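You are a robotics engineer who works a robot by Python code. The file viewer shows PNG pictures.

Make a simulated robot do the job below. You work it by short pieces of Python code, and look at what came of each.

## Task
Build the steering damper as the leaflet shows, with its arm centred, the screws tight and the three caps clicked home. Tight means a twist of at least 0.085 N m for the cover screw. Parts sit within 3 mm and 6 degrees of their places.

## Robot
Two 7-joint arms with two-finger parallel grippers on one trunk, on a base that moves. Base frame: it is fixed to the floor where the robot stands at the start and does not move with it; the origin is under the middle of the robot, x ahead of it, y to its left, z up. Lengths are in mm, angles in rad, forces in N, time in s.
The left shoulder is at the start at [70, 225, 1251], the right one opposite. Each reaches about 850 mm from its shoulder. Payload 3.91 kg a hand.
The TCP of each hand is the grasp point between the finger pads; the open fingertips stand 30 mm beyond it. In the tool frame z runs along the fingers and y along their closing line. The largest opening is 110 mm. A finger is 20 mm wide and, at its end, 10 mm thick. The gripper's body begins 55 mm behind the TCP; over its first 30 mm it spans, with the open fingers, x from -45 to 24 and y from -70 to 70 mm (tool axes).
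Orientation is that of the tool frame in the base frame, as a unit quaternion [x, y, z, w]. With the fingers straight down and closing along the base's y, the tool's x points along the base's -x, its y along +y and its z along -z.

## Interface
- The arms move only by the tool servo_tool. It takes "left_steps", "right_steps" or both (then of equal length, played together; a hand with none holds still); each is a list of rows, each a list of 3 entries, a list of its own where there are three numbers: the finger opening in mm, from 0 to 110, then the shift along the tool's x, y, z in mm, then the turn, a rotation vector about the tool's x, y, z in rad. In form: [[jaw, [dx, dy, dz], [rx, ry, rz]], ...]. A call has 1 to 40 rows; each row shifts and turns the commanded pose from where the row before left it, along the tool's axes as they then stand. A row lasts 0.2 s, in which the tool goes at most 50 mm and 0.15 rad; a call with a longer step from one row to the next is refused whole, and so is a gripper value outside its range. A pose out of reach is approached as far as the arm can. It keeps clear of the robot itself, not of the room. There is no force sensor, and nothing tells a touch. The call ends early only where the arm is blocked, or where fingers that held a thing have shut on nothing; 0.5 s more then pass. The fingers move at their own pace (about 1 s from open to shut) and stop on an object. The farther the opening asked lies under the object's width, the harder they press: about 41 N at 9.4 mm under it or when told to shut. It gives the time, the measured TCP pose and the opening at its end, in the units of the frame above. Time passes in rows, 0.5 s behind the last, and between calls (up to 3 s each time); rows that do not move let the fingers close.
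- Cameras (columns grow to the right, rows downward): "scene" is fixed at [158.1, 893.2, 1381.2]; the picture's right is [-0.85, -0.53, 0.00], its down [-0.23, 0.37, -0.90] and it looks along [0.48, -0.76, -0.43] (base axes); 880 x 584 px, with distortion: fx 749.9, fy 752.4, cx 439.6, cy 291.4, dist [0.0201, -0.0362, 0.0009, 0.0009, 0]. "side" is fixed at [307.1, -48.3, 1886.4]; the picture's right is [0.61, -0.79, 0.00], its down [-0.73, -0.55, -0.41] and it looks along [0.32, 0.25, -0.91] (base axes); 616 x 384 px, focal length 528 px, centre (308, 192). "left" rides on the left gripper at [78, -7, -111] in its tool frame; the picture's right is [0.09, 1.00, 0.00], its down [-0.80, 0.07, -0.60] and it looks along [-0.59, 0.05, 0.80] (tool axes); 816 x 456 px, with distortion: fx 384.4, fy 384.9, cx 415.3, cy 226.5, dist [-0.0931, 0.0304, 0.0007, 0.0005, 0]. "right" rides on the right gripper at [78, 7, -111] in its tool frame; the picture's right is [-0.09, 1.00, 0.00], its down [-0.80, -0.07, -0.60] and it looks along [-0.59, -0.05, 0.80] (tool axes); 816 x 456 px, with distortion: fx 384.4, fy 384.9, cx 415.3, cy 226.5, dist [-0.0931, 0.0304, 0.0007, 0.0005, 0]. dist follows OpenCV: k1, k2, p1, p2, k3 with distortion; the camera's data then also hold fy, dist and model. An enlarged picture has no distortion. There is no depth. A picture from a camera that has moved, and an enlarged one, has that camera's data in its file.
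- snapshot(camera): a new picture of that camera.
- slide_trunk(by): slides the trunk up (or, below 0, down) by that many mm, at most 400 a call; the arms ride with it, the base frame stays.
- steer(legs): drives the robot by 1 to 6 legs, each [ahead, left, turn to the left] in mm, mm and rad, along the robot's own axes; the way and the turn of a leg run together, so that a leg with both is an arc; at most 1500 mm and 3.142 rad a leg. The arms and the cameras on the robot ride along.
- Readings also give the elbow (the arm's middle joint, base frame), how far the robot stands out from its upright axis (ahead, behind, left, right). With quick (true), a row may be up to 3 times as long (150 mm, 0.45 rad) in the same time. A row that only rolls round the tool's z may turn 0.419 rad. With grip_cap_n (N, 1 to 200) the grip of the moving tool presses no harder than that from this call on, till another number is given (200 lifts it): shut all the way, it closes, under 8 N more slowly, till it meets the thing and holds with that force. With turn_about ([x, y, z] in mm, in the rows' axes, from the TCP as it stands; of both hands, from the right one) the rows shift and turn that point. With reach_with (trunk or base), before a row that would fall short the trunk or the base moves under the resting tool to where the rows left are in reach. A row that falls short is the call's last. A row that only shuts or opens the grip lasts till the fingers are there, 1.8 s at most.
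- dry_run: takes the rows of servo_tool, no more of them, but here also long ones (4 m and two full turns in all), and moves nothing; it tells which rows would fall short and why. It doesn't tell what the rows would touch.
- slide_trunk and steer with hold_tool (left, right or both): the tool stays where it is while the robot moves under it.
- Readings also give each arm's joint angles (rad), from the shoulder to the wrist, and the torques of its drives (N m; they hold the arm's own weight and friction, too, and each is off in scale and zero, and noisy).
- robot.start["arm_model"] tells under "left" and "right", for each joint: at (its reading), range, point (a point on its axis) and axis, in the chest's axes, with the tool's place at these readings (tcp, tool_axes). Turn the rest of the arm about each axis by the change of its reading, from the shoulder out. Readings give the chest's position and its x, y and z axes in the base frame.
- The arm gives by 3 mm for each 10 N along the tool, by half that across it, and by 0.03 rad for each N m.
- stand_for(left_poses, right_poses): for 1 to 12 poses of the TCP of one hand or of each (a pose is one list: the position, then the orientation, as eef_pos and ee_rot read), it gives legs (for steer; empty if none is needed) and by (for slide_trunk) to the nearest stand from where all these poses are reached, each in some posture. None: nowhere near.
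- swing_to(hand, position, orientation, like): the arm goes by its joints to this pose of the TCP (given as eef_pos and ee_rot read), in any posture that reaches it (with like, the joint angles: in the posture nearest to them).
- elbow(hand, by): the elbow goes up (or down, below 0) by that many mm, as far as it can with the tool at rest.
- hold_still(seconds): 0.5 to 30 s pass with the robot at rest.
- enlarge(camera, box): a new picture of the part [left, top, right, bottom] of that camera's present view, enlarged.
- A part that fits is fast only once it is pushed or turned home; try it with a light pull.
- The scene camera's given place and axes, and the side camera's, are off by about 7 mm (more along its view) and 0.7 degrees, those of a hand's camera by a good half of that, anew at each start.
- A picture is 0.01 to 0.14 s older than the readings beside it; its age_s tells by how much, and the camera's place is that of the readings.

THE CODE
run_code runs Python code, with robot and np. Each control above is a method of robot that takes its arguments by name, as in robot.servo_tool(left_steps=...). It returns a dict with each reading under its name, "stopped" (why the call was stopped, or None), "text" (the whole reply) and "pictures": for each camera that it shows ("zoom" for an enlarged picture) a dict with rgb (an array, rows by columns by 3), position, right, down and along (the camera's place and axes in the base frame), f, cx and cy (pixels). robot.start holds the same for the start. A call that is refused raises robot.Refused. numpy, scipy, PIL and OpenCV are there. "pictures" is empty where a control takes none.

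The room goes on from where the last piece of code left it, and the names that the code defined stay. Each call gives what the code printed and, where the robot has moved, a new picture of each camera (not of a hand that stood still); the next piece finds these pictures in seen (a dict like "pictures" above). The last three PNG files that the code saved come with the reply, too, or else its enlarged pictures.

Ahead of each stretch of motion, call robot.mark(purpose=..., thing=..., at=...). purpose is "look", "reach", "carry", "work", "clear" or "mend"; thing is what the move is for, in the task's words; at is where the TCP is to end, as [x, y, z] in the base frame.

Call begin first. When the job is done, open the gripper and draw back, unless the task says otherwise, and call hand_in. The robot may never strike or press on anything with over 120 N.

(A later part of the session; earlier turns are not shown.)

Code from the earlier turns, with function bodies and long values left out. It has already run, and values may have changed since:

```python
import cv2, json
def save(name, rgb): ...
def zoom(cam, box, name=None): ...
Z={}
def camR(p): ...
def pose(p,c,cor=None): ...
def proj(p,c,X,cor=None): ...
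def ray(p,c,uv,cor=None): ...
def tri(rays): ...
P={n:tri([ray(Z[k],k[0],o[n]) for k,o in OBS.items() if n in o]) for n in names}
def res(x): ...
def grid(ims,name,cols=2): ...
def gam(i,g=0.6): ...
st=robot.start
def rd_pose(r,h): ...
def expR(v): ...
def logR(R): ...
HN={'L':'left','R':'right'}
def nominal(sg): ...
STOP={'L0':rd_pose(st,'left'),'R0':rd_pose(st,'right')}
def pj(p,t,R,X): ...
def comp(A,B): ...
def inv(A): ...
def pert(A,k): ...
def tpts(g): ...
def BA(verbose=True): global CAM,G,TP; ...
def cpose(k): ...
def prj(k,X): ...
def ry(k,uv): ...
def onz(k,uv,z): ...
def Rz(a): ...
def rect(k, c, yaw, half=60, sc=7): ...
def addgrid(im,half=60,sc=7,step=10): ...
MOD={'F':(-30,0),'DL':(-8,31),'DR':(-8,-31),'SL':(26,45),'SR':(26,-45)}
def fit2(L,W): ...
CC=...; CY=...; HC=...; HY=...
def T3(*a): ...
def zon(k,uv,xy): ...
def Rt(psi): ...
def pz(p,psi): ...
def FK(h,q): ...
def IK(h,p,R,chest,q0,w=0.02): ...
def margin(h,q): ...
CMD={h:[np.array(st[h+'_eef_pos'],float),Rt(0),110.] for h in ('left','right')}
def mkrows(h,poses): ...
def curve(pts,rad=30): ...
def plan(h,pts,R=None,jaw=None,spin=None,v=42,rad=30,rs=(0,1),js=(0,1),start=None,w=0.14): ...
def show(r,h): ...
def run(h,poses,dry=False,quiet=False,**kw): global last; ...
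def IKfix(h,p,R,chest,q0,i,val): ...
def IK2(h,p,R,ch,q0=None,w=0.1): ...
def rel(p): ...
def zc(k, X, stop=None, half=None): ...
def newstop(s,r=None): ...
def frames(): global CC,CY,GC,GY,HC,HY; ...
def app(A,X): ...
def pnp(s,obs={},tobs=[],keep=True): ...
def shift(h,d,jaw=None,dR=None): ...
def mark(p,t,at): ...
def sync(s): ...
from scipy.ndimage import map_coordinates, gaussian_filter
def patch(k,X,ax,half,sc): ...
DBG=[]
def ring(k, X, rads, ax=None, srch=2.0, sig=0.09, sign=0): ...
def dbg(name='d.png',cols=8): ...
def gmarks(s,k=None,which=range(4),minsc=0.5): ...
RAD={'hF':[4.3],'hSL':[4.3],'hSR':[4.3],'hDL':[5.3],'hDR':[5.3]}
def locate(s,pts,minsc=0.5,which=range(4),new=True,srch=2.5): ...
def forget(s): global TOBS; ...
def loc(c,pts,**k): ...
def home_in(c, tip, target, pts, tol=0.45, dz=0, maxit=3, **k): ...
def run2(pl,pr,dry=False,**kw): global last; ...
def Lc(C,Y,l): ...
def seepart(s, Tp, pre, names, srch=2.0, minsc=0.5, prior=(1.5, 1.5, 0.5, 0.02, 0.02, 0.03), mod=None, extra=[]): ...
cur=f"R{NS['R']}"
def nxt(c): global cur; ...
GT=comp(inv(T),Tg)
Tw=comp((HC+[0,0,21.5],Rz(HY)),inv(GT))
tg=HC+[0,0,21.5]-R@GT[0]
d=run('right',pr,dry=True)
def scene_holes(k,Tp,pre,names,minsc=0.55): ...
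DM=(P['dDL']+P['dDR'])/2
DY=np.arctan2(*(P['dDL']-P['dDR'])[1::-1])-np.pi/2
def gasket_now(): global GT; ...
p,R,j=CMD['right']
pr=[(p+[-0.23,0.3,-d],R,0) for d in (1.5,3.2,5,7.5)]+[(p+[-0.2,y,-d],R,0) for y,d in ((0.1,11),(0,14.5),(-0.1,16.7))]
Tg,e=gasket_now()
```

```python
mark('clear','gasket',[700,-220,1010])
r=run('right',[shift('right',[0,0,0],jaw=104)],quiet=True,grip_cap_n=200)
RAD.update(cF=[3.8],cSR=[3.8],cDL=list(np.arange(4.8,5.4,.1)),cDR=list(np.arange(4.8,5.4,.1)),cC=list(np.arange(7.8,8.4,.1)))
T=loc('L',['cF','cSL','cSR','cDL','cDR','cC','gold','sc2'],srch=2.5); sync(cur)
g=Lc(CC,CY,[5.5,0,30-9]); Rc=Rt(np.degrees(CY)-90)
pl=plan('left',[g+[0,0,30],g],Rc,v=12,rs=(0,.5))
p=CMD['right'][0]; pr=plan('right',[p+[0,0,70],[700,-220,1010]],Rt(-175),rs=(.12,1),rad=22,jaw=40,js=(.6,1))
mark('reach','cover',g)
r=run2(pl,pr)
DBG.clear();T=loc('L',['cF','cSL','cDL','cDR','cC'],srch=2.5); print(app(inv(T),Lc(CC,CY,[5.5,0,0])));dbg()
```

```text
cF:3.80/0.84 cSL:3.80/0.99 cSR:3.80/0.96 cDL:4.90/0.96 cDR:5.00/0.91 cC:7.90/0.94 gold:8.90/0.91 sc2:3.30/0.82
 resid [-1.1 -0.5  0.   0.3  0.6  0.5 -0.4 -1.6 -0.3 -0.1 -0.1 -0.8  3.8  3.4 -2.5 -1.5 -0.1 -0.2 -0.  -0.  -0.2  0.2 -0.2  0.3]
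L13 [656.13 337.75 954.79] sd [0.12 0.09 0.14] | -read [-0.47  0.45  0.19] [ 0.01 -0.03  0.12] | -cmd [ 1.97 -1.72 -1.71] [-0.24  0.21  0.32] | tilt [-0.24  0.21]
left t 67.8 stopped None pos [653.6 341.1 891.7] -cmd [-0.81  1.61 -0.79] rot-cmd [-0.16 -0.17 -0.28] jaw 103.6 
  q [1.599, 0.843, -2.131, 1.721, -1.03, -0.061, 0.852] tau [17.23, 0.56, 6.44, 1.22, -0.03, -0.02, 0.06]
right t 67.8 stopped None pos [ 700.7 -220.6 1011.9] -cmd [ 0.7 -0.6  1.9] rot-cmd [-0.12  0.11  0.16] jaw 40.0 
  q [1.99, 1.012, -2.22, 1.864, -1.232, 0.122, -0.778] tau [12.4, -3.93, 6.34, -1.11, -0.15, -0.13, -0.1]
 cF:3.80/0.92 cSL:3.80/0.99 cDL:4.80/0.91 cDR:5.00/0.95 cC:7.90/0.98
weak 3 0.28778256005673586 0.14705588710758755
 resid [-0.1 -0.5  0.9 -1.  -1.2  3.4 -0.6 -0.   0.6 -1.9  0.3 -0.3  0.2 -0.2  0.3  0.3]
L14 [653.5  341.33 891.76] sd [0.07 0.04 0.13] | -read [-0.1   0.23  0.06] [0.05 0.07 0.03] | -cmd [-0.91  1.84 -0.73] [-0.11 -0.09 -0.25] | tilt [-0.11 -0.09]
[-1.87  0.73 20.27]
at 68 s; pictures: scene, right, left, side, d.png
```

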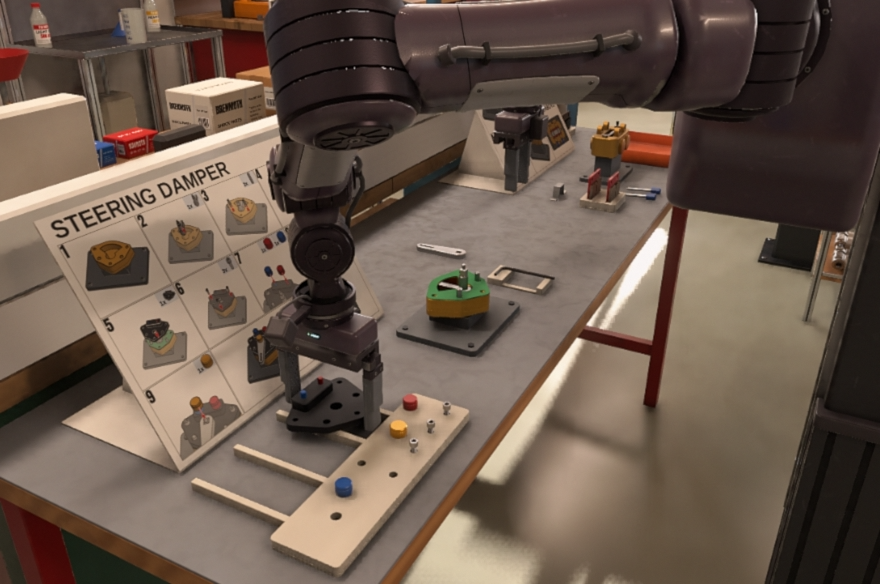

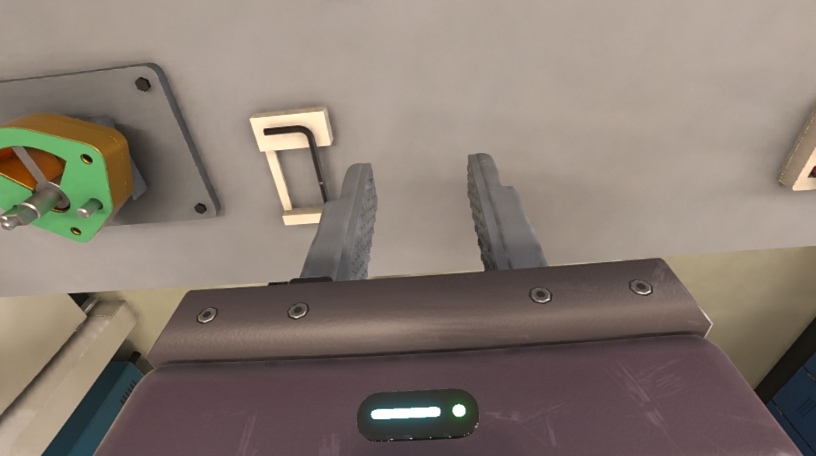

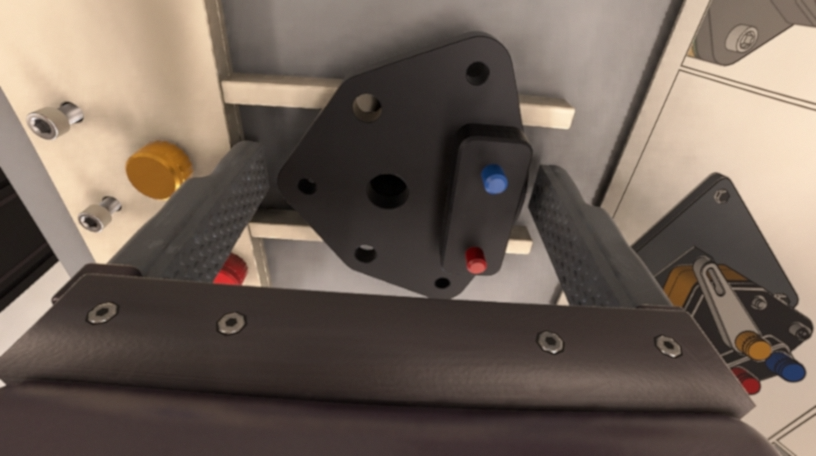

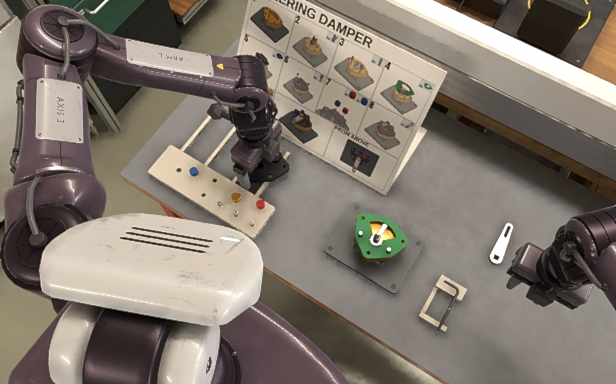

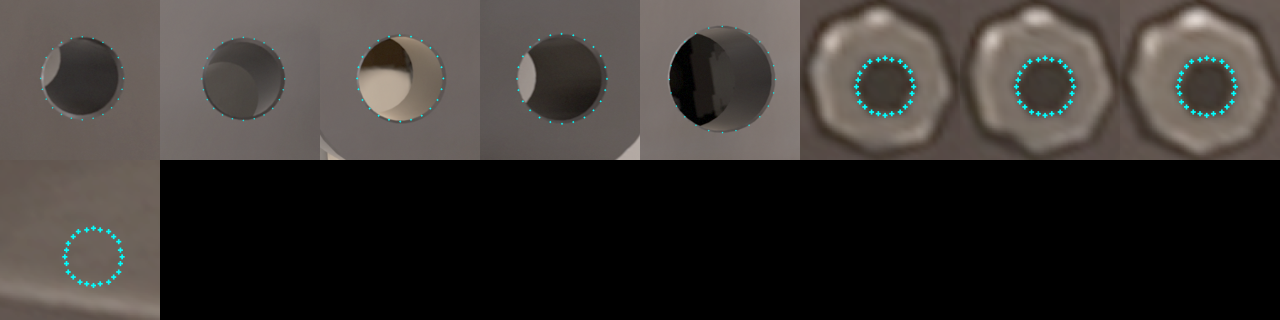

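```python
RAD.update(cDL=[5.0],cDR=[5.0],cC=[8.0])
sync(cur); g=Lc(CC,CY,[5.5,0,30-8.5])
r=run('left',[(g,Rc,98),(g,Rc,98),(g,Rc,0)])
MODC={n:[*MOD[n],0.] for n in MOD}; MODC['C']=[0,0,0.]
T=nxt('L'); Tc=seepart(cur,(CC,Rz(CY)),'c',['F','DL','DR','SL','C'],mod=MODC,prior=(2,2,1,.02,.01,.03)); CT=comp(inv(T),Tc); print(CT[0])
if 88<r['left_gripper_width']<95:
    mark('carry','cover',Lc(HC,HY,[5.5,0,33]))
    tg=HC+[0,0,51]-Rc@CT[0]; a=shift('left',[0,0,8])
    r=run('left',[a]+plan('left',[g+[0,-10,105],tg+[0,0,16],tg],Rc,rad=45,v=36,start=a))
    def cover_now(pts):
        global CT
        T=loc('L',pts,minsc=.3,srch=2.2); zc('Sg'+cur,app(T,CT[0])-[0,0,10],half=50)
        Tc=seepart(cur,comp(T,CT),'c',['F','DL','DR','SL','C'],mod=MODC,prior=(1,1,.5,.03,.005,.03),extra=scene_holes('Sg'+cur,comp(T,CT),'c',list(MOD)))
        CT=comp(inv(T),Tc)
        for n in ('DL','DR'): print(n,app(Tc,[*MOD[n],-10])-P['d'+n])
        print('C',app(Tc,[0,0,-10])-P['vt'],np.degrees(logR(Tc[1]@Rz(-HY))))
        return Tc
    DBG.clear(); Tc=cover_now([]); save('a.png',Z['Sg'+cur]['rgb'])
dbg()
```

```text
left t 69.3 stopped None pos [652.9 339.4 893.4] -cmd [-1.51 -0.09  0.41] rot-cmd [-0.08  0.08  0.2 ] jaw 92.1 
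  q [1.597, 0.84, -2.126, 1.721, -1.037, -0.061, 0.864] tau [17.44, -0.11, 6.95, 1.2, -0.02, -0.03, 0.08]
 F:0.95 DL:0.87 DR:0.96 SL:0.99 C:0.97  part resid [-0.2  0.5 -0.3 -0.8  0.4  0.2  0.   0.8  0.1 -0.7] shift [-1.54  0.24  0.78] [-0.09 -0.09  0.39]
[ 0.25 -5.5  21.13]
left t 72.4 stopped None pos [650.7  41.9 979. ] -cmd [-2.85 -1.67 -0.81] rot-cmd [-0.01  0.16  0.2 ] jaw 92.1 
  q [1.723, 0.054, -1.96, 1.595, -1.185, 0.141, 1.539] tau [20.47, 1.11, 7.62, -0.37, -0.12, 0.07, 0.03]

 resid [ 0.2 -0.1  0.1 -0.1 -0.   0.  -0.1  0.2]
L16 [652.04  42.7  978.76] sd [1.19 0.61 0.49] | -read [ 1.34  0.8  -0.24] [-0.01 -0.01 -0.02] | -cmd [-1.51 -0.87 -1.05] [-0.01  0.15  0.18] | tilt [-0.01  0.15]
 F:0.90 DL:0.93 DR:0.91 SL:0.96 C:0.94  part resid [-0.2  0.1 -0.2 -0.5  0.3  0.1 -0.   0.5  0.4 -0.4  0.   0.2  0.2 -0.1 -0.1  0.   0.2 -0.1  0.1 -0.4] shift [ 0.02 -0.   -0.15] [ 0.1   0.18 -0.01]
DL [-1.46 -1.61 24.77]
DR [-1.46 -1.52 24.72]
C [-2.09 -1.51  1.66] [0.07 0.17 0.46]
at 72 s; pictures: scene, left, side, a.png, d.png
```

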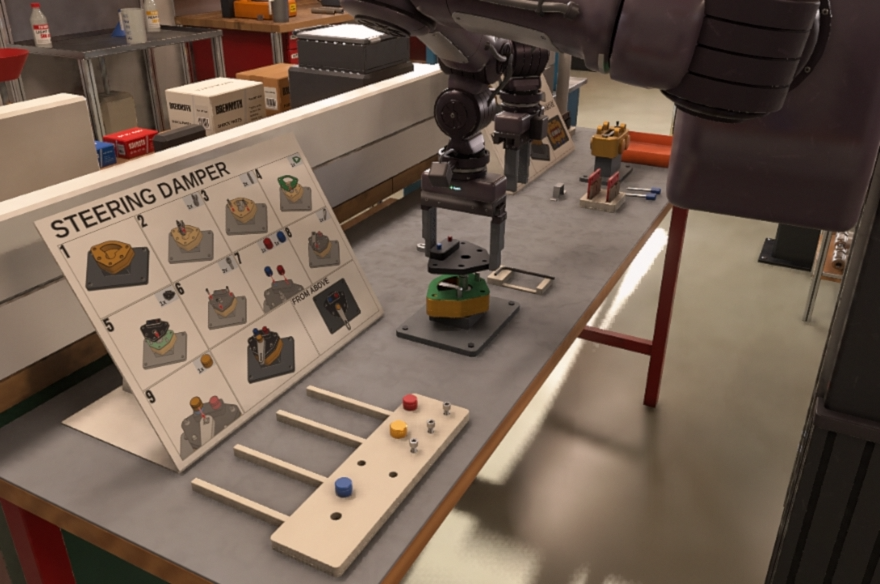

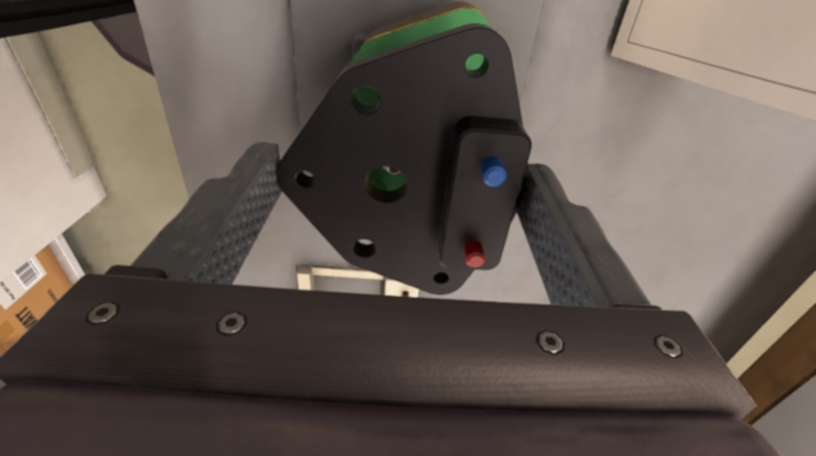

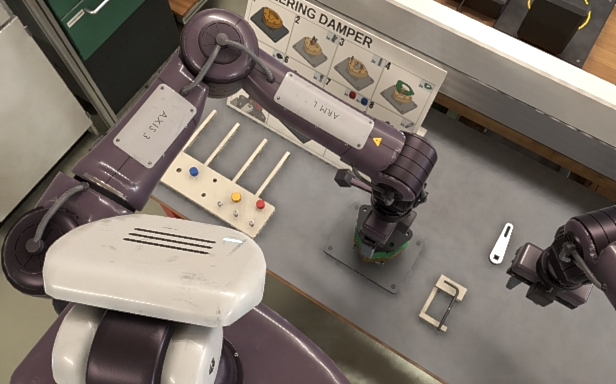

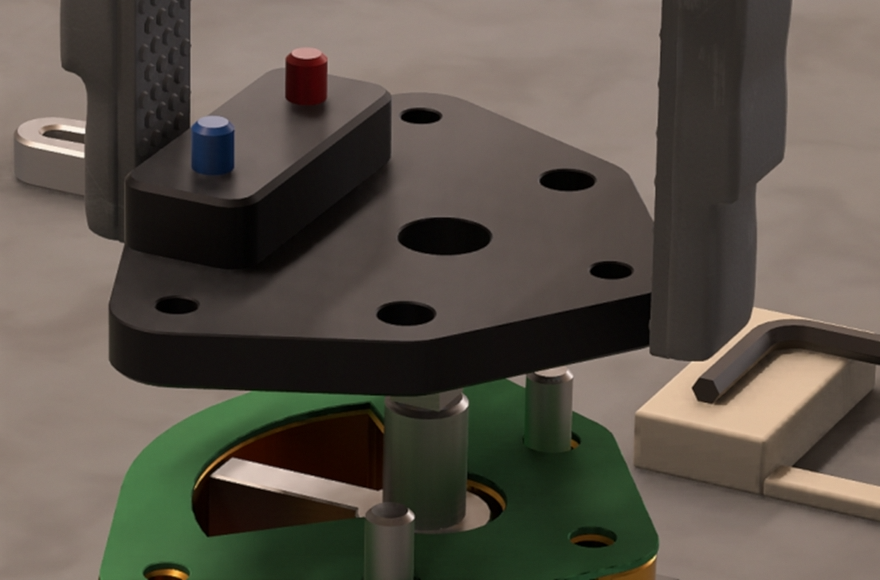

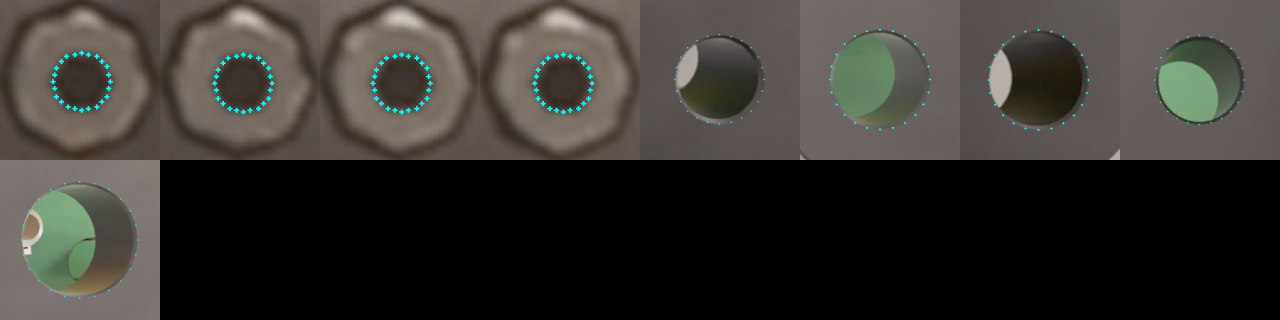

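```python
sync(cur); a=shift('left',[1.8,1.5,-4]); b=shift('left',[1.8,1.5,-9.5])
r=run('left',[a,b],quiet=True)
DBG.clear(); Tc=cover_now(['vt']); dbg(cols=10)
```

```text
vt:2.00/0.92
 resid [ 0.5 -0.5 -0.6  0.8 -0.6  0.5 -0.2 -0.2 -0.4 -0.3]
L17 [654.44  43.96 969.85] sd [0.18 0.08 0.21] | -read [0.14 1.76 0.35] [ 0.14 -0.06  0.06] | -cmd [ 0.61 -0.24  0.59] [ 0.07 -0.14 -0.24] | tilt [0.05 0.02]
 F:0.90 DL:0.93 DR:0.90 SL:0.95 C:0.92  part resid [-0.2  0.6 -1.5 -0.2  0.1  0.7  0.4  0.5 -0.2 -0.2 -0.5  1.1 -1.8  0.6 -0.8  0.7 -1.4  0.1 -0.2  0.1] shift [-0.01 -0.01 -0.04] [-0.04  0.1   0.04]
DL [ 1.09 -0.28 15.81]
DR [ 0.88 -0.21 15.75]
C [ 0.36 -0.21 -7.3 ] [0.09 0.13 0.26]
at 74 s; pictures: scene, left, side, d.png
```

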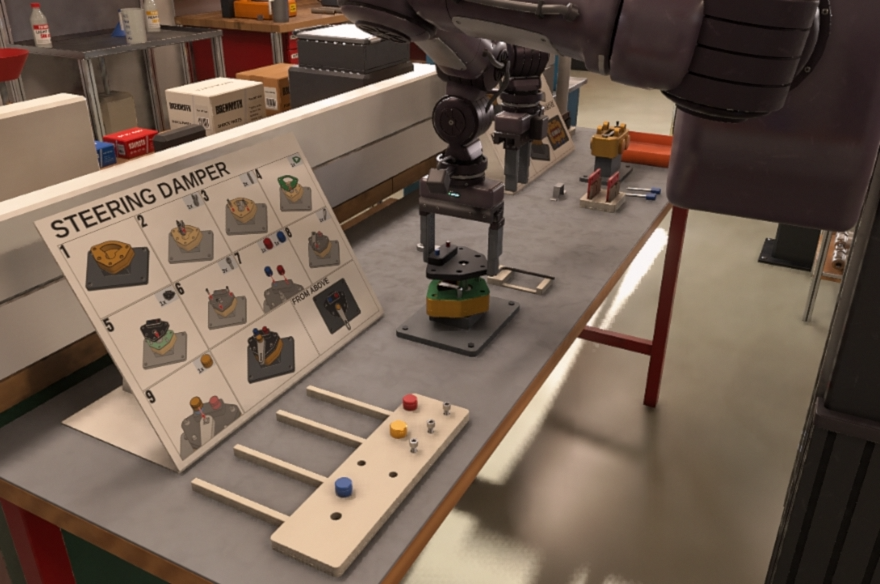

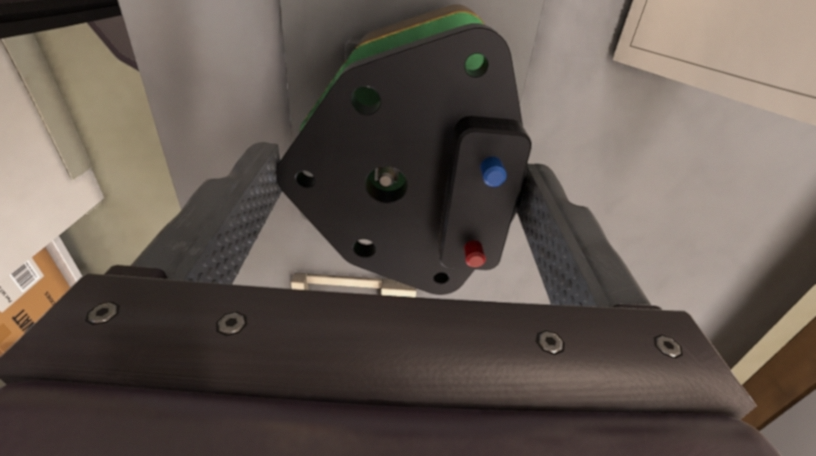

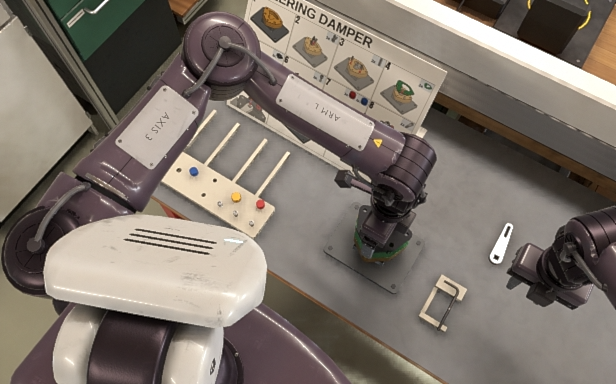

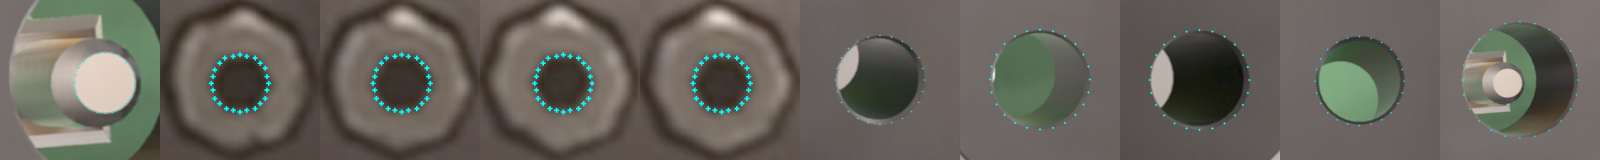

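```python
sync(cur); p,R,j=CMD['left']; R=Rz(np.radians(-0.12))@R
r=run('left',[(p+[x,y,-d],R,0) for x,y,d in ((-.6,.1,4),(-.7,.1,8),(-.7,.1,11.5),(-.85,.1,14.5),(-.85,.1,17),(-.85,0,20),(-.85,-.2,24),(-.85,-.3,28),(-.85,-.3,30.6))])
DBG.clear(); Tc=cover_now(['vt','dDL','dDR']); print(Tc[0]-HC); save('a.png',Z['Sg'+cur]['rgb']); DBG.clear()
```

```text
left t 75.8 stopped None pos [653.2  44.5 941.2] -cmd [-0.39  0.84  1.95] rot-cmd [-0.05 -0.02  0.22] jaw 92.1 
  q [1.648, 0.038, -2.011, 1.545, -1.134, 0.082, 1.511] tau [17.74, 1.38, 6.4, 0.99, -0.11, 0.26, 0.07]
 vt:2.10/0.39 dDL:3.00/0.46 dDR:3.00/0.58
 resid [ 8.1 -2.3 -2.9 -0.1 -4.1  1.7 -2.1 -0.  -2.2  0.1 -2.3  0.7 -2.4  0.8]
L18 [653.31  44.45 940.06] sd [0.1  0.04 0.14] | -read [ 0.11 -0.05 -1.14] [0.13 0.04 0.14] | -cmd [-0.28  0.79  0.81] [0.08 0.02 0.36] | tilt [0.13 0.04]
 F:0.90 DL:0.91 DR:0.71 SL:0.95 C:0.71  part resid [-0.2  1.8 -0.2 -1.5 -0.3  0.4 -1.   1.4 -1.  -0.5 -2.   0.6 -1.8  0.2 -3.1  1.3 -1.9 -0.1] shift [-0.02 -0.04  0.06] [ 0.07 -0.15 -0.  ]
DL [ -0.17   0.16 -13.86]
DR [ -0.13   0.25 -14.08]
C [ -0.78   0.26 -37.03] [0.24 0.01 0.5 ]
[-0.26  0.85 11.11]
at 76 s; pictures: scene, left, side, a.png
```

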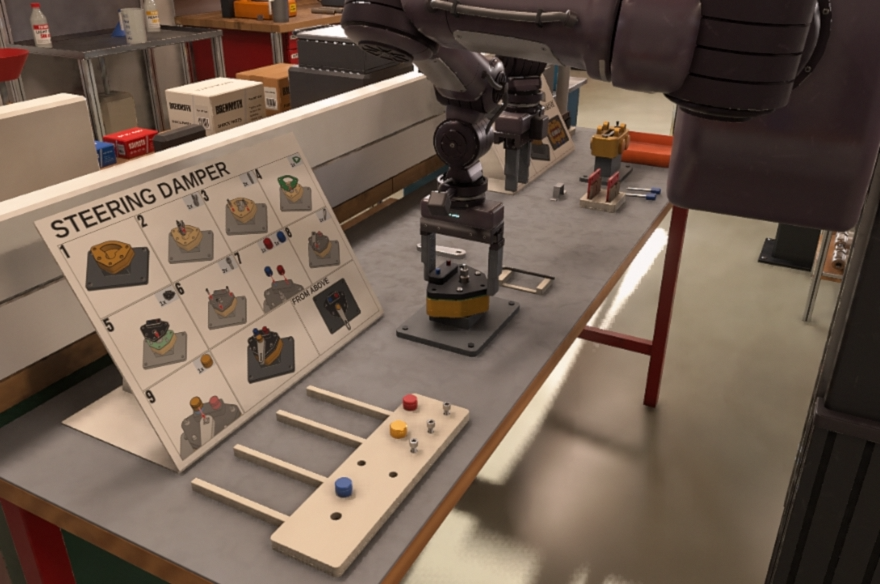

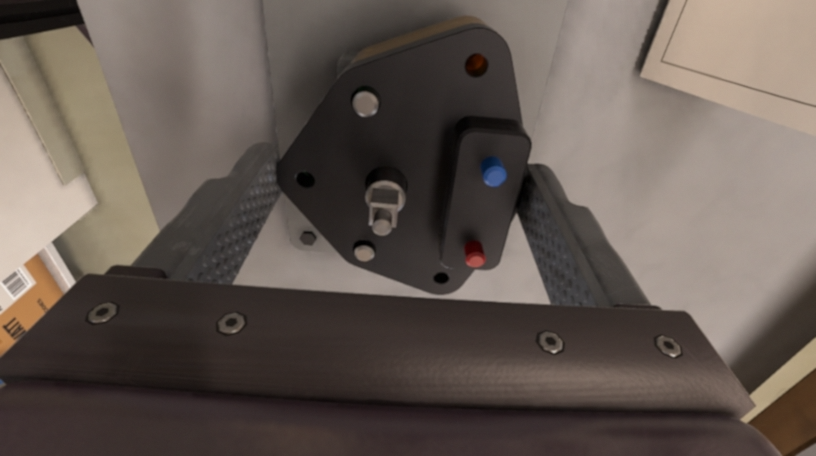

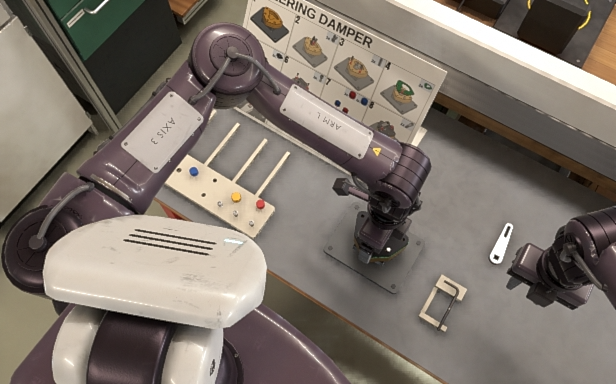

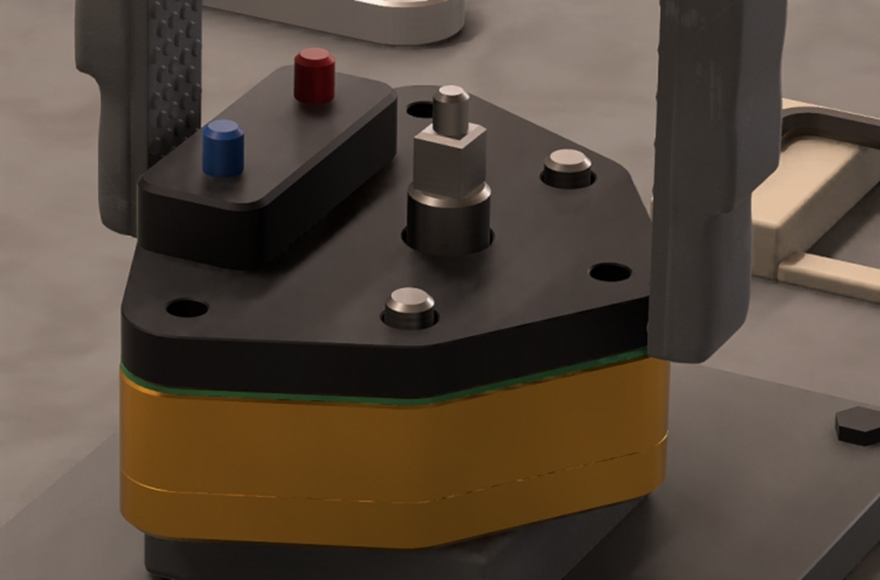

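```python
sL=cur; forget(sL)
zc('L18b',P['bFR'],sL)
Tr=nxt('R'); sR=cur
grid([gam(Z[sL+'pSL']['rgb'])[80:380,260:560],gam(Z['L18b']['rgb'])[80:380,260:560],gam(zc('Rb1',P['bFR'],sR))[80:380,260:560],gam(zc('Rb2',P['bBR'],sR))[80:380,260:560]],'a.png',4)
save('b.png',gam(zc('Rb3',Lc(HC,HY,[5,-35,5]),sR,half=100)))
```

```text
at 76 s; pictures: a.png, b.png
```

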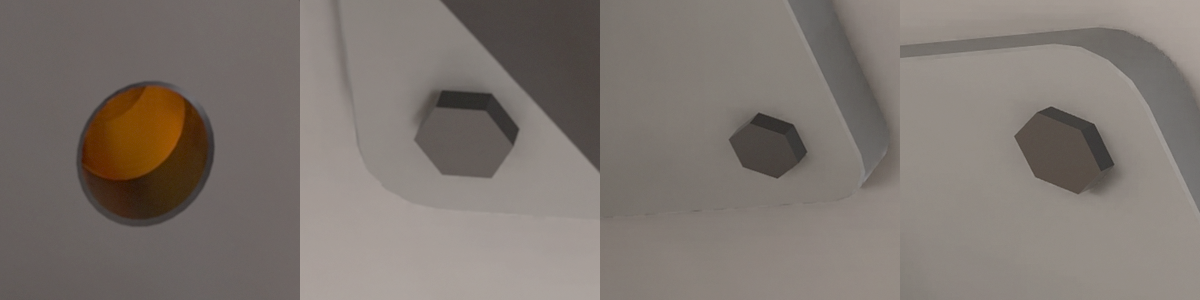

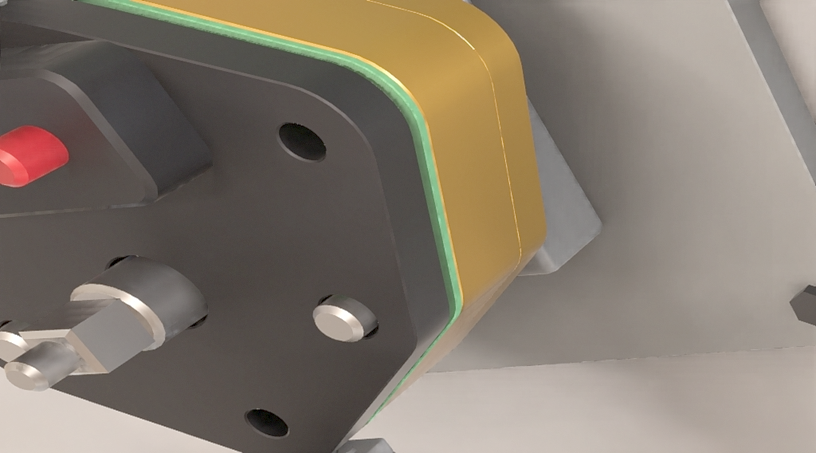

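```python
cur=sL; TP[sL]=STOP[sL]
T=pnp(sL,{'L18b':dict(bFR=(427,222))},gmarks(sL))
Tr=pnp(sR,{'Rb1':dict(bFR=(422,231)),'Rb2':dict(bBR=(416,233))})
Tc=seepart(cur,comp(T,CT),'c',['F','DL','DR','SL','C'],mod=MODC,prior=(1,1,.5,.03,.005,.03),extra=scene_holes('Sg'+cur,comp(T,CT),'c',list(MOD)))
print(Tc[0]-HC,np.degrees(logR(Tc[1]@Rz(-HY))))
for n in ('F','SL','SR'):
    X=app(Tc,MODC[n]); print(n,X-P['h'+n], (ring('Rb3',X,[3.8])[1]-P['h'+n]) if n!='SL' else '')
DBG[:]=DBG[-2:];dbg()
```

```text
resid [-0.1  0.1  0.1 -0.2  0.1 -0.2  0.   0.1 -0.   0.1]
L18 [652.46  44.75 940.57] sd [0.41 0.15 0.27] | -read [-0.74  0.25 -0.63] [-0.04  0.01 -0.02] | -cmd [-1.13  1.09  1.31] [-0.1 -0.   0.2] | tilt [-0.04  0.01]
 resid [-0.3 -0.   0.2 -0. ]
R10 [ 700.43 -220.11 1010.85] sd [0.54 0.59 0.73] | -read [ 0.23  0.49 -0.25] [ 0.    0.01 -0.05] | -cmd [ 0.43 -0.11  0.85] [-0.12  0.12  0.34] | tilt [-0.12  0.12]
 F:0.89 DL:0.91 DR:0.71 SL:0.95 C:0.71  part resid [ 0.   1.2  0.1 -2.   0.7  0.1  0.4  0.9  0.1 -0.8  1.2  0.   1.2 -0.1  0.8 -0.1  0.8 -0.5] shift [ 0.05 -0.01 -0.02] [-0.04 -0.01  0.  ]
[-1.05  1.1  11.6 ] [ 0.03 -0.02  0.34]
F [-1.06  0.95 11.59] [-0.81  0.4  11.59]
SL [-1.35  1.28 11.64] 
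SR [-0.83  1.26 11.58] [-0.48  0.61 11.58]
at 76 s; pictures: d.png
```

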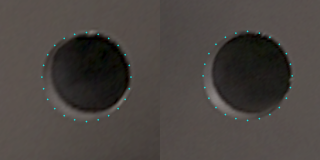

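```python
mark('work','cover',CMD['left'][0]+[0.1,-0.2,1.1])
r=run('left',[shift('left',[0.1,-0.25,1.2],dR=Rz(np.radians(-0.2)))],quiet=True)
def cover_fixed(Tc):
    # cover pose from the scene camera and the resting right hand camera
    zc('Rb3',Lc(HC,HY,[5,-35,5]),sR,half=100); zc('Sc',HC+[0,0,15],half=42)
    ex=scene_holes('Sc',Tc,'c',['F','SL','SR'])+scene_holes('Rb3',Tc,'c',['F','SR'])
    Tc=seepart(cur,Tc,'c',[],extra=ex,prior=(2,2,1,.002,.002,.03)); print(len(ex),'cover',Tc[0]-HC,np.degrees(logR(Tc[1]@Rz(-HY)))); return Tc
Tc=cover_fixed((HC+[0,0,11.3],Rz(HY))); save('a.png',gam(Z['Rb3']['rgb']))
```

```text
part resid [ 1.8  0.4  0.2 -0.5 -1.3 -1.6  0.  -0.4] shift [-0.87  0.8  -0.04] [-0.04  0.02 -0.28]
4 cover [-0.93  0.73 11.26] [-0.04  0.02 -0.28]
at 76 s; pictures: scene, side, a.png
```

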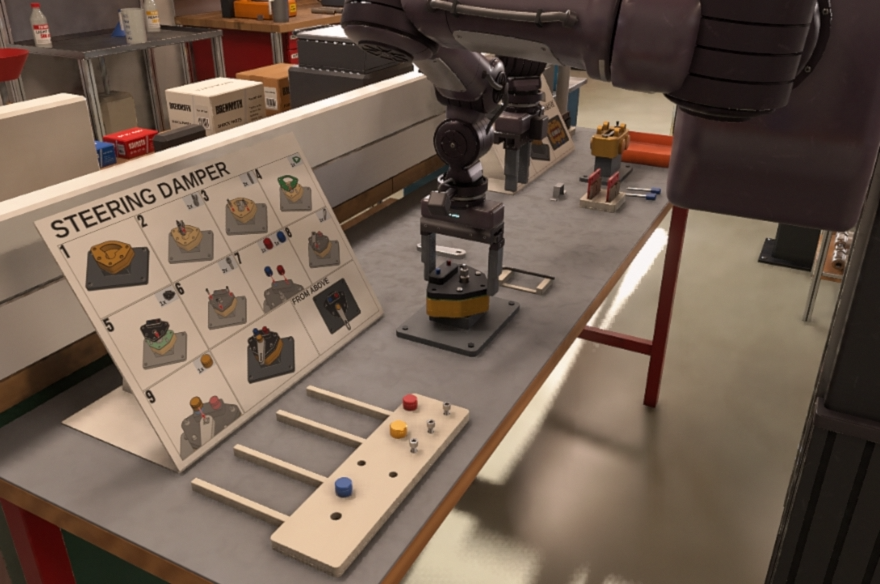

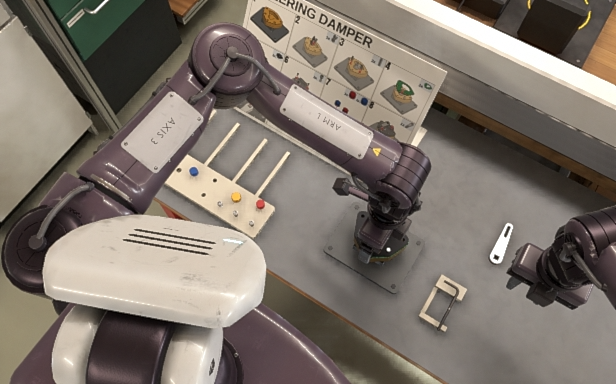

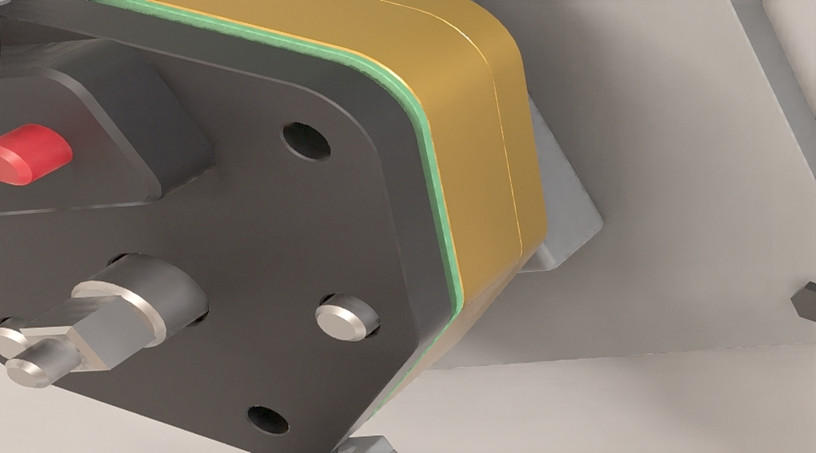

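```python
def poly(k,X,Rr,nside,angs,srch=2.0,sig=0.09,ax=None):
    ax=np.array([[1.,0,0],[0,1.,0]]) if ax is None else np.asarray(ax); sc=20; half=Rr+srch+1.0
    im=patch(k,X,ax,half,sc); f=gaussian_filter(np.log(im.astype(np.float32).sum(2)+40),sig*sc)
    gy,gx=np.gradient(f); m=np.hypot(gx,gy); w=np.tanh(m/(np.percentile(m,85)+1e-6))/(m+1e-9)
    c=(im.shape[0]-1)/2; o=np.arange(-srch*sc,srch*sc+1); OX,OY=np.meshgrid(o,o); best=(-9,)
    for a0 in angs:
        th=np.radians(a0)+np.arange(nside+1)*2*np.pi/nside; V=Rr*np.stack([np.cos(th),np.sin(th)],1); u=np.linspace(.08,.92,72//nside)[:,None]
        Q=np.concatenate([V[i]*(1-u)+V[i+1]*u for i in range(nside)]); N=np.repeat((V[:-1]+V[1:]),len(u),0); N/=np.linalg.norm(N,axis=1,keepdims=True)
        xi=np.rint(c+OX[...,None]+Q[:,0]*sc).astype(int); yi=np.rint(c+OY[...,None]+Q[:,1]*sc).astype(int)
        d=np.abs(gx[yi,xi]*N[:,0]+gy[yi,xi]*N[:,1]); S=gaussian_filter((d*w[yi,xi]*(d/(m[yi,xi]+1e-9))**4).mean(-1),0.8); i=np.unravel_index(S.argmax(),S.shape)
        if S[i]>best[0]: best=(S[i],OX[i]/sc,OY[i]/sc,a0,Q)
    s_,a,b,a0,Q=best; Y=np.asarray(X)+a*ax[0]+b*ax[1]; d=gam(im).copy()
    for q in Q[::2]: cv2.circle(d,(int(c+(a+q[0])*sc+.5),int(c+(b+q[1])*sc+.5)),max(1,int(half/4)),(0,255,255),-1)
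    DBG.append(cv2.resize(d,(160,160),interpolation=cv2.INTER_AREA))
    return prj(k,Y),Y,a0,s_
def visible(s,X,m=14):
    b=st['pictures'][HN[s[0]]]; cp=comp(TP[s],CAM[s[0]]); q=(X-cp[0])@cp[1]
    if q[2]<20 or np.hypot(q[0],q[1])/q[2]>1.5: return False
    u,v=pj(b,*cp,X); lim=(272+0.058*u) if s[0]=='L' else (300-0.066*u)
    return m<u<816-m and m<v<lim-6
def locate(s,pts,minsc=0.5,which=range(4),new=True,srch=2.5):
    if new: newstop(s)
    obs={}
    for n in pts:
        if not visible(s,P[n]): continue
        k=s+n; zc(k,P[n],s)
        uv,Y,r_,sc=poly(k,P[n],5.0,6,[4.65],srch=srch+0.5,sig=0.12) if n[0]=='b' and n!='blue' else ring(k,P[n],RAD[n],srch=srch)
        if sc>minsc: obs[k]={n:uv}
        print(f' {n}:{sc:.2f}',end='')
    tb=gmarks(s,which=which)
    if not obs and not tb: print('nothing seen'); return TP[s]
    return pnp(s,obs,tb)
BOLTS=['bFR','bFL','bBR','bBL']
def cover_chk():
    T=loc('L',BOLTS); zc('Sg'+cur,app(T,CT[0])-[0,0,10],half=50)
    Tc=seepart(cur,comp(T,CT),'c',['F','SL'],mod=MODC,prior=(1,1,.5,.005,.005,.03),extra=scene_holes('Sg'+cur,comp(T,CT),'c',['F','SL']))
    print('cover',Tc[0]-HC,np.degrees(logR(Tc[1]@Rz(-HY)))); return Tc
DBG.clear(); Tc=cover_chk(); e=HC-Tc[0]
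if np.hypot(*e[:2])>0.45:
    r=run('left',[shift('left',[e[0]*1.05,e[1]*1.05,0])],quiet=True); Tc=cover_chk()
DBG[:]=DBG[:4];dbg()
```

```text
bFR:0.97 bBR:0.27 resid [ 0.1 -0.2  0.   0.2 -0.   0.1 -0.1 -0.  -0.2 -0.1]
L19 [652.34  44.87 940.57] sd [0.41 0.16 0.27] | -read [-0.76  0.37 -0.63] [ 0.07 -0.02  0.  ] | -cmd [-1.35  1.46  0.12] [-0.06 -0.12  0.1 ] | tilt [-0.01 -0.11]
 F:0.91 SL:0.95  part resid [ 0.   0.2  0.1 -0.1  0.8  0.4 -0.3 -0.2] shift [-0.    0.05 -0.06] [-0.06  0.06 -0.04]
cover [-1.18  1.31 11.55] [ 0.04 -0.08 -0.01]
 bFR:0.97 bBR:0.23 resid [ 0.  -0.1  0.1  0.1  0.   0.  -0.1  0.2 -0.2 -0.1]
L20 [653.28  43.99 940.53] sd [0.41 0.16 0.27] | -read [-0.12  0.69 -0.47] [ 0.04 -0.01 -0.01] | -cmd [-1.65  1.95  0.08] [-0.01 -0.02 -0.08] | tilt [ 0.04 -0.01]
 F:0.91 SL:0.95  part resid [-0.1  0.3  0.2 -0.1  0.6  0.5 -0.2 -0.1] shift [0.02 0.08 0.03] [-0.03  0.04 -0.06]
cover [-0.26  0.49 11.61] [ 0.11  0.01 -0.2 ]
at 77 s; pictures: scene, side, d.png
```

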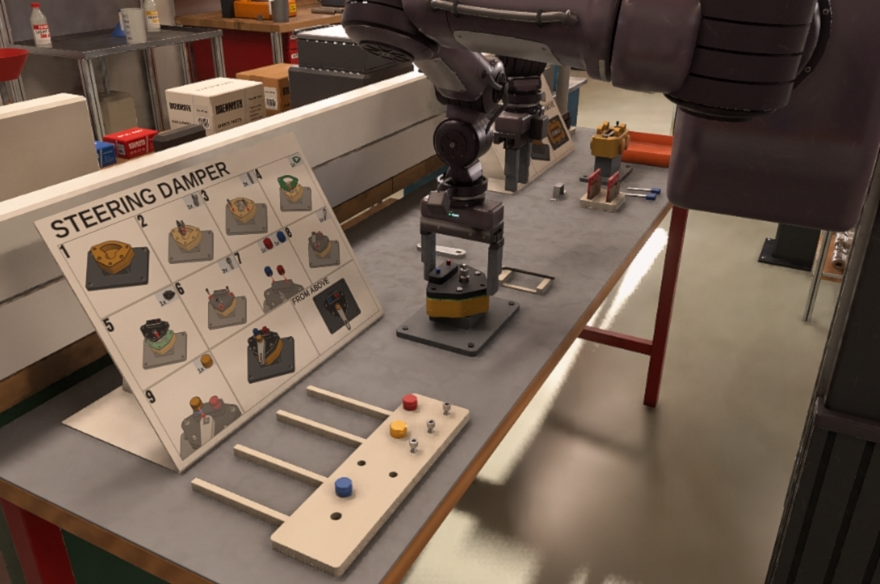

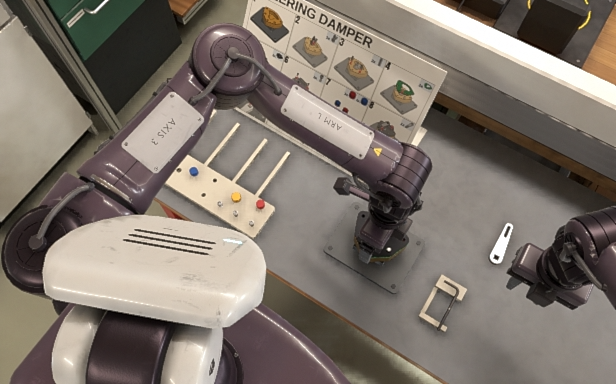

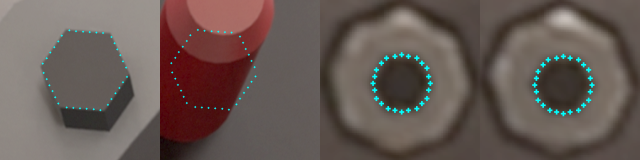

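```python
KC=Tc
mark('clear','cover',CMD['left'][0]+[0,0,55])
a=shift('left',[-0.4,0.5,0],jaw=102); r=run('left',[(CMD['left'][0],a[1],102)],quiet=True)
CMD['left'][0]=CMD['left'][0]+[-0.8,0.9,0]
g=P['sc1']+[0,0,25]; mark('reach','cover screw',g); p=CMD['left'][0]; c=shift('left',[0,0,14])
r=run('left',[c]+plan('left',[p+[0,0,58],g+[0,0,65],g+[0,0,9]],Rt(-25),jaw=20,js=(.3,1),rs=(.12,.85),rad=22,start=c))
DBG.clear();T=loc('L',['sc1','sc2','sc3','gold','red']); print(app(inv(T),P['sc1']))
# the cover as it lies, from the fixed cameras
zc('Sc',HC+[0,0,15],half=42); zc('Tc',HC+[0,0,15],half=45)
KC=seepart(cur,KC,'c',[],extra=scene_holes('Sc',KC,'c',['F','SL'])+scene_holes('Tc',KC,'c',['F','SL','SR']),prior=(1,1,.2,.002,.002,.02)); print('cover',KC[0]-HC,np.degrees(logR(KC[1]@Rz(-HY))))
dbg(cols=9); grid([gam(Z['Sc']['rgb'][:460]),gam(Z['Tc']['rgb'])],'a.png')
```

```text
left t 81.2 stopped None pos [536.9 267.6 910.6] -cmd [ 0.74 -1.97 -0.03] rot-cmd [ 0.11 -0.02  0.18] jaw 20.0 
  q [1.604, 0.878, -2.138, 2.176, -1.098, -0.283, 2.278] tau [12.98, 0.39, 5.65, 2.43, -0.11, 0.07, 0.09]
 sc1:0.86 sc2:0.90 sc3:0.89 gold:0.93 red:0.30 resid [ 0.7  1.6  2.5  0.9  3.2 -1.8 -6.8 -0.3  0.1 -0.1  0.  -0.1 -0.3 -0.2 -0.7 -0.2]
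L21 [536.01 267.75 910.12] sd [0.12 0.06 0.17] | -read [-0.89  0.15 -0.48] [-0.16  0.09 -0.14] | -cmd [-0.16 -1.82 -0.51] [-0.05  0.07  0.04] | tilt [-0.05  0.07]
[ 0.6   1.76 33.48]
  part resid [ 0.5 -0.1 -0.  -0.3  0.1 -0.6 -0.1 -0.2] shift [ 0.17 -0.21 -0.07] [-0.01 -0.   -0.18]
cover [-0.07  0.3  11.54] [ 0.11  0.   -0.39]
at 81 s; pictures: scene, left, side, d.png, a.png
```

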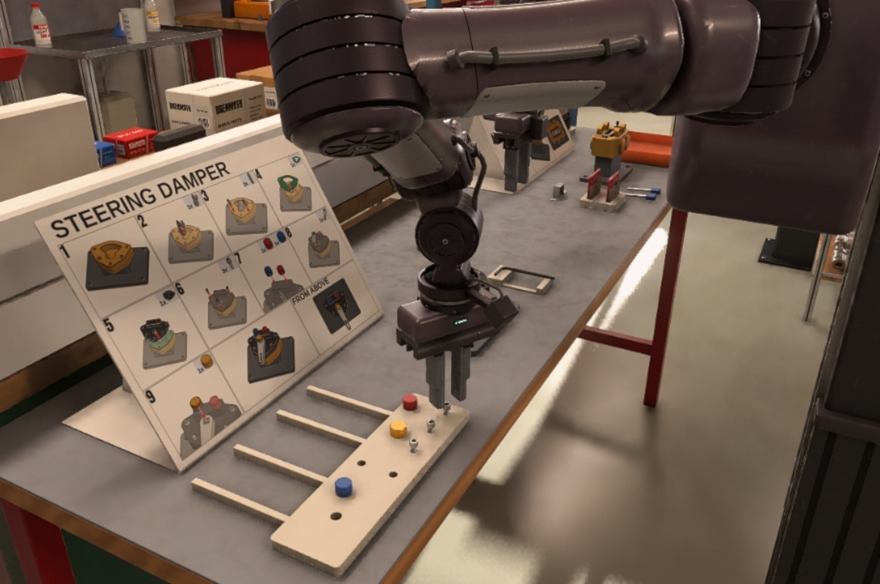

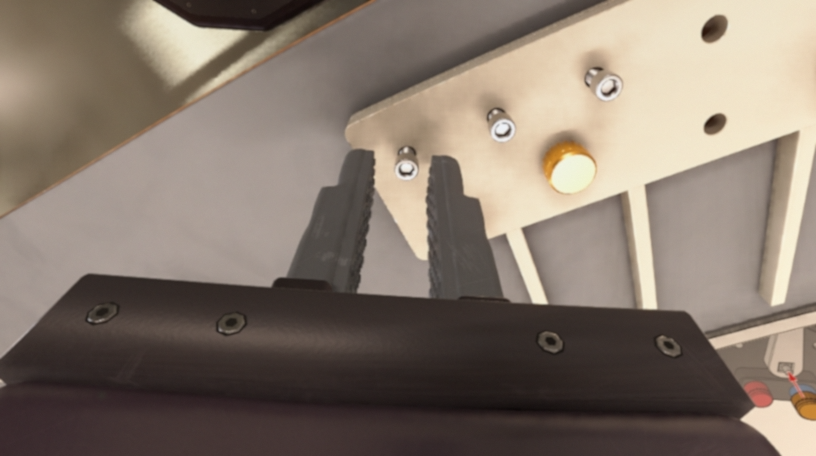

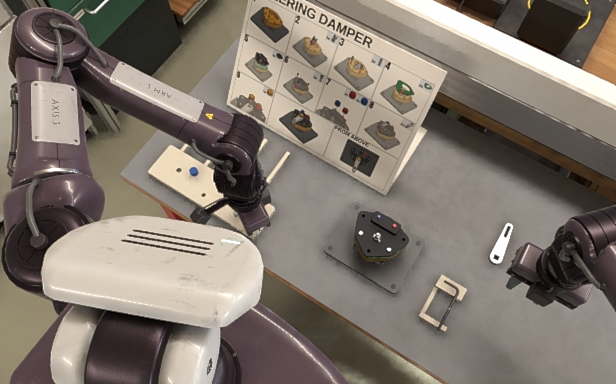

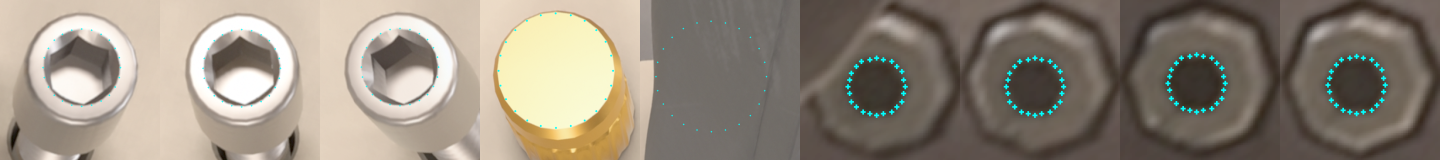

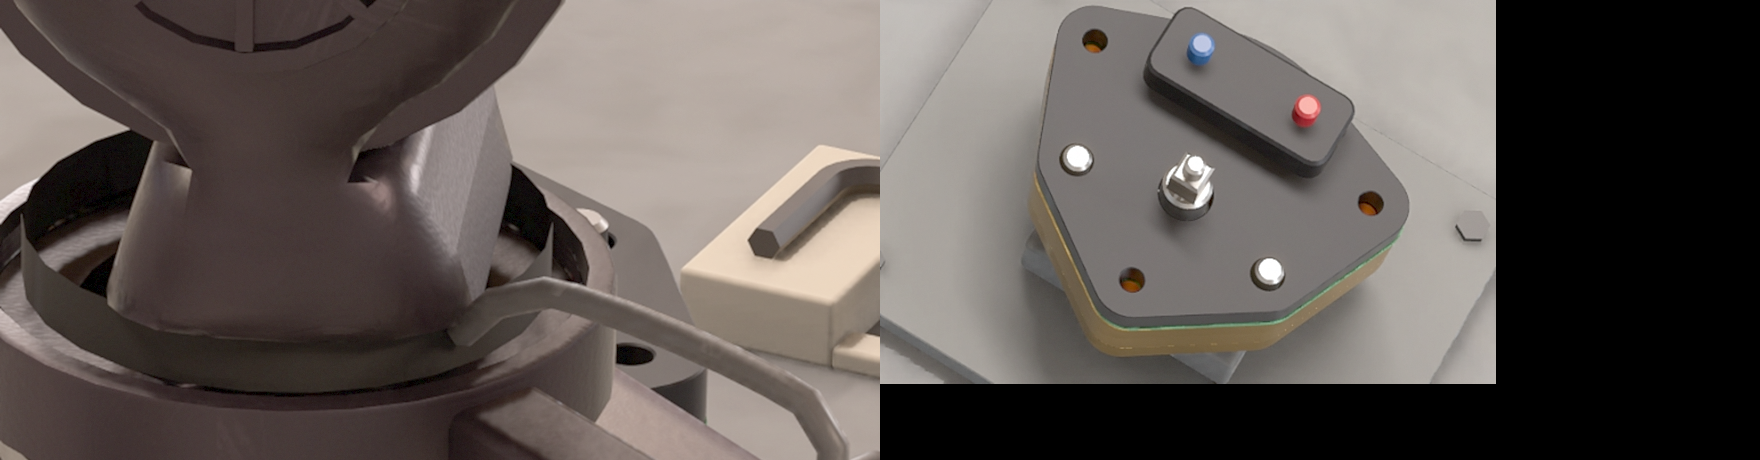

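```python
def setK():
    for n in ('F','SL','SR'): P['k'+n]=app(KC,MODC[n]); P['k'+n][2]=HC[2]+11.5; RAD['k'+n]=[3.8]
    for n in ('Red','Blue'):
        l=Rz(CY).T@(P['c'+n]-CC); P['k'+n]=app(KC,l); P['k'+n][2]=HC[2]+31.5; RAD['k'+n]=[2.4,2.5,2.6]
setK(); sync(cur); g=P['sc1']+[0,0,25]; R=Rt(-25)
r=run('left',[(g+[0,0,4],R,18),(g,R,18),(g,R,18),(g,R,0)])
DBG.clear();T=loc('L',['sc2','sc3']); zc('Ls',P['sc1'],cur); o=ring('Ls',P['sc1'],[3.3]); SH=app(inv(T),o[1]); print('head in tool',SH)
mark('carry','cover screw',P['kF']+[0,0,36])
a=shift('left',[0,0,10]); R=Rt(-20); tg=P['kF']+[0,0,25+24+5]
r=run('left',[a]+plan('left',[a[0]+[0,0,60],tg+[-5,0,20],tg],R,rad=22,start=a))
T=loc('L',['kSL','kSR','kRed','kBlue']+BOLTS)
zc('Ls',app(T,SH),cur); o=ring('Ls',app(T,SH),[3.3]); print('head',o[1]-P['kF'],app(inv(T),o[1]))
dbg(cols=9); grid([gam(zc('Ss',P['kF']+[0,0,12],half=30),.8),gam(Z['Ls']['rgb'])],'a.png')
```

```text
left t 83.2 stopped None pos [536.6 269.9 902. ] -cmd [0.44 0.33 0.37] rot-cmd [ 0.29 -0.3   0.04] jaw 8.7 
  q [1.583, 0.878, -2.147, 2.159, -1.08, -0.305, 2.258] tau [13.09, 1.07, 4.95, 2.76, -0.05, -0.02, 0.01]
 sc2:0.91 sc3:0.88 resid [ 0.3  0.1 -0.3 -0.3  0.7 -0.2 -0.   0.2 -0.1  0.1 -0.3  0.1]
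L22 [536.52 270.32 901.68] sd [0.12 0.07 0.19] | -read [-0.08  0.42 -0.32] [-0.02  0.03  0.09] | -cmd [0.36 0.75 0.04] [ 0.27 -0.27  0.13] | tilt [ 0.27 -0.27]
head in tool [ 0.35 -0.02 25.04]
left t 85.8 stopped None pos [618.2  44.5 973. ] -cmd [ 0.14  3.06 -0.18] rot-cmd [0.04 0.23 0.19] jaw 8.7 
  q [1.674, 0.087, -1.915, 1.703, -1.229, 0.056, 2.749] tau [18.04, 0.97, 7.07, 0.52, -0.06, 0.01, 0.04]
 kSL:1.00 kSR:0.30 kBlue:0.51 bFR:0.96 bFL:0.98 bBR:0.33 bBL:0.95 resid [ 1.7  1.4 -1.8 -2.7 -0.7  0.1  0.3  0.4  0.6  0.8  0.6  0.2  0.4  0.1 -0.1  0.1 -0.3  0. ]
L23 [618.24  43.9  972.96] sd [0.13 0.09 0.11] | -read [ 0.04 -0.6  -0.04] [ 0.12 -0.03 -0.17] | -cmd [ 0.18  2.46 -0.22] [0.16 0.2  0.02] | tilt [0.16 0.2 ]
head [-0.24  2.64 28.74] [ 0.35 -0.02 25.04]
at 86 s; pictures: scene, left, side, d.png, a.png
```

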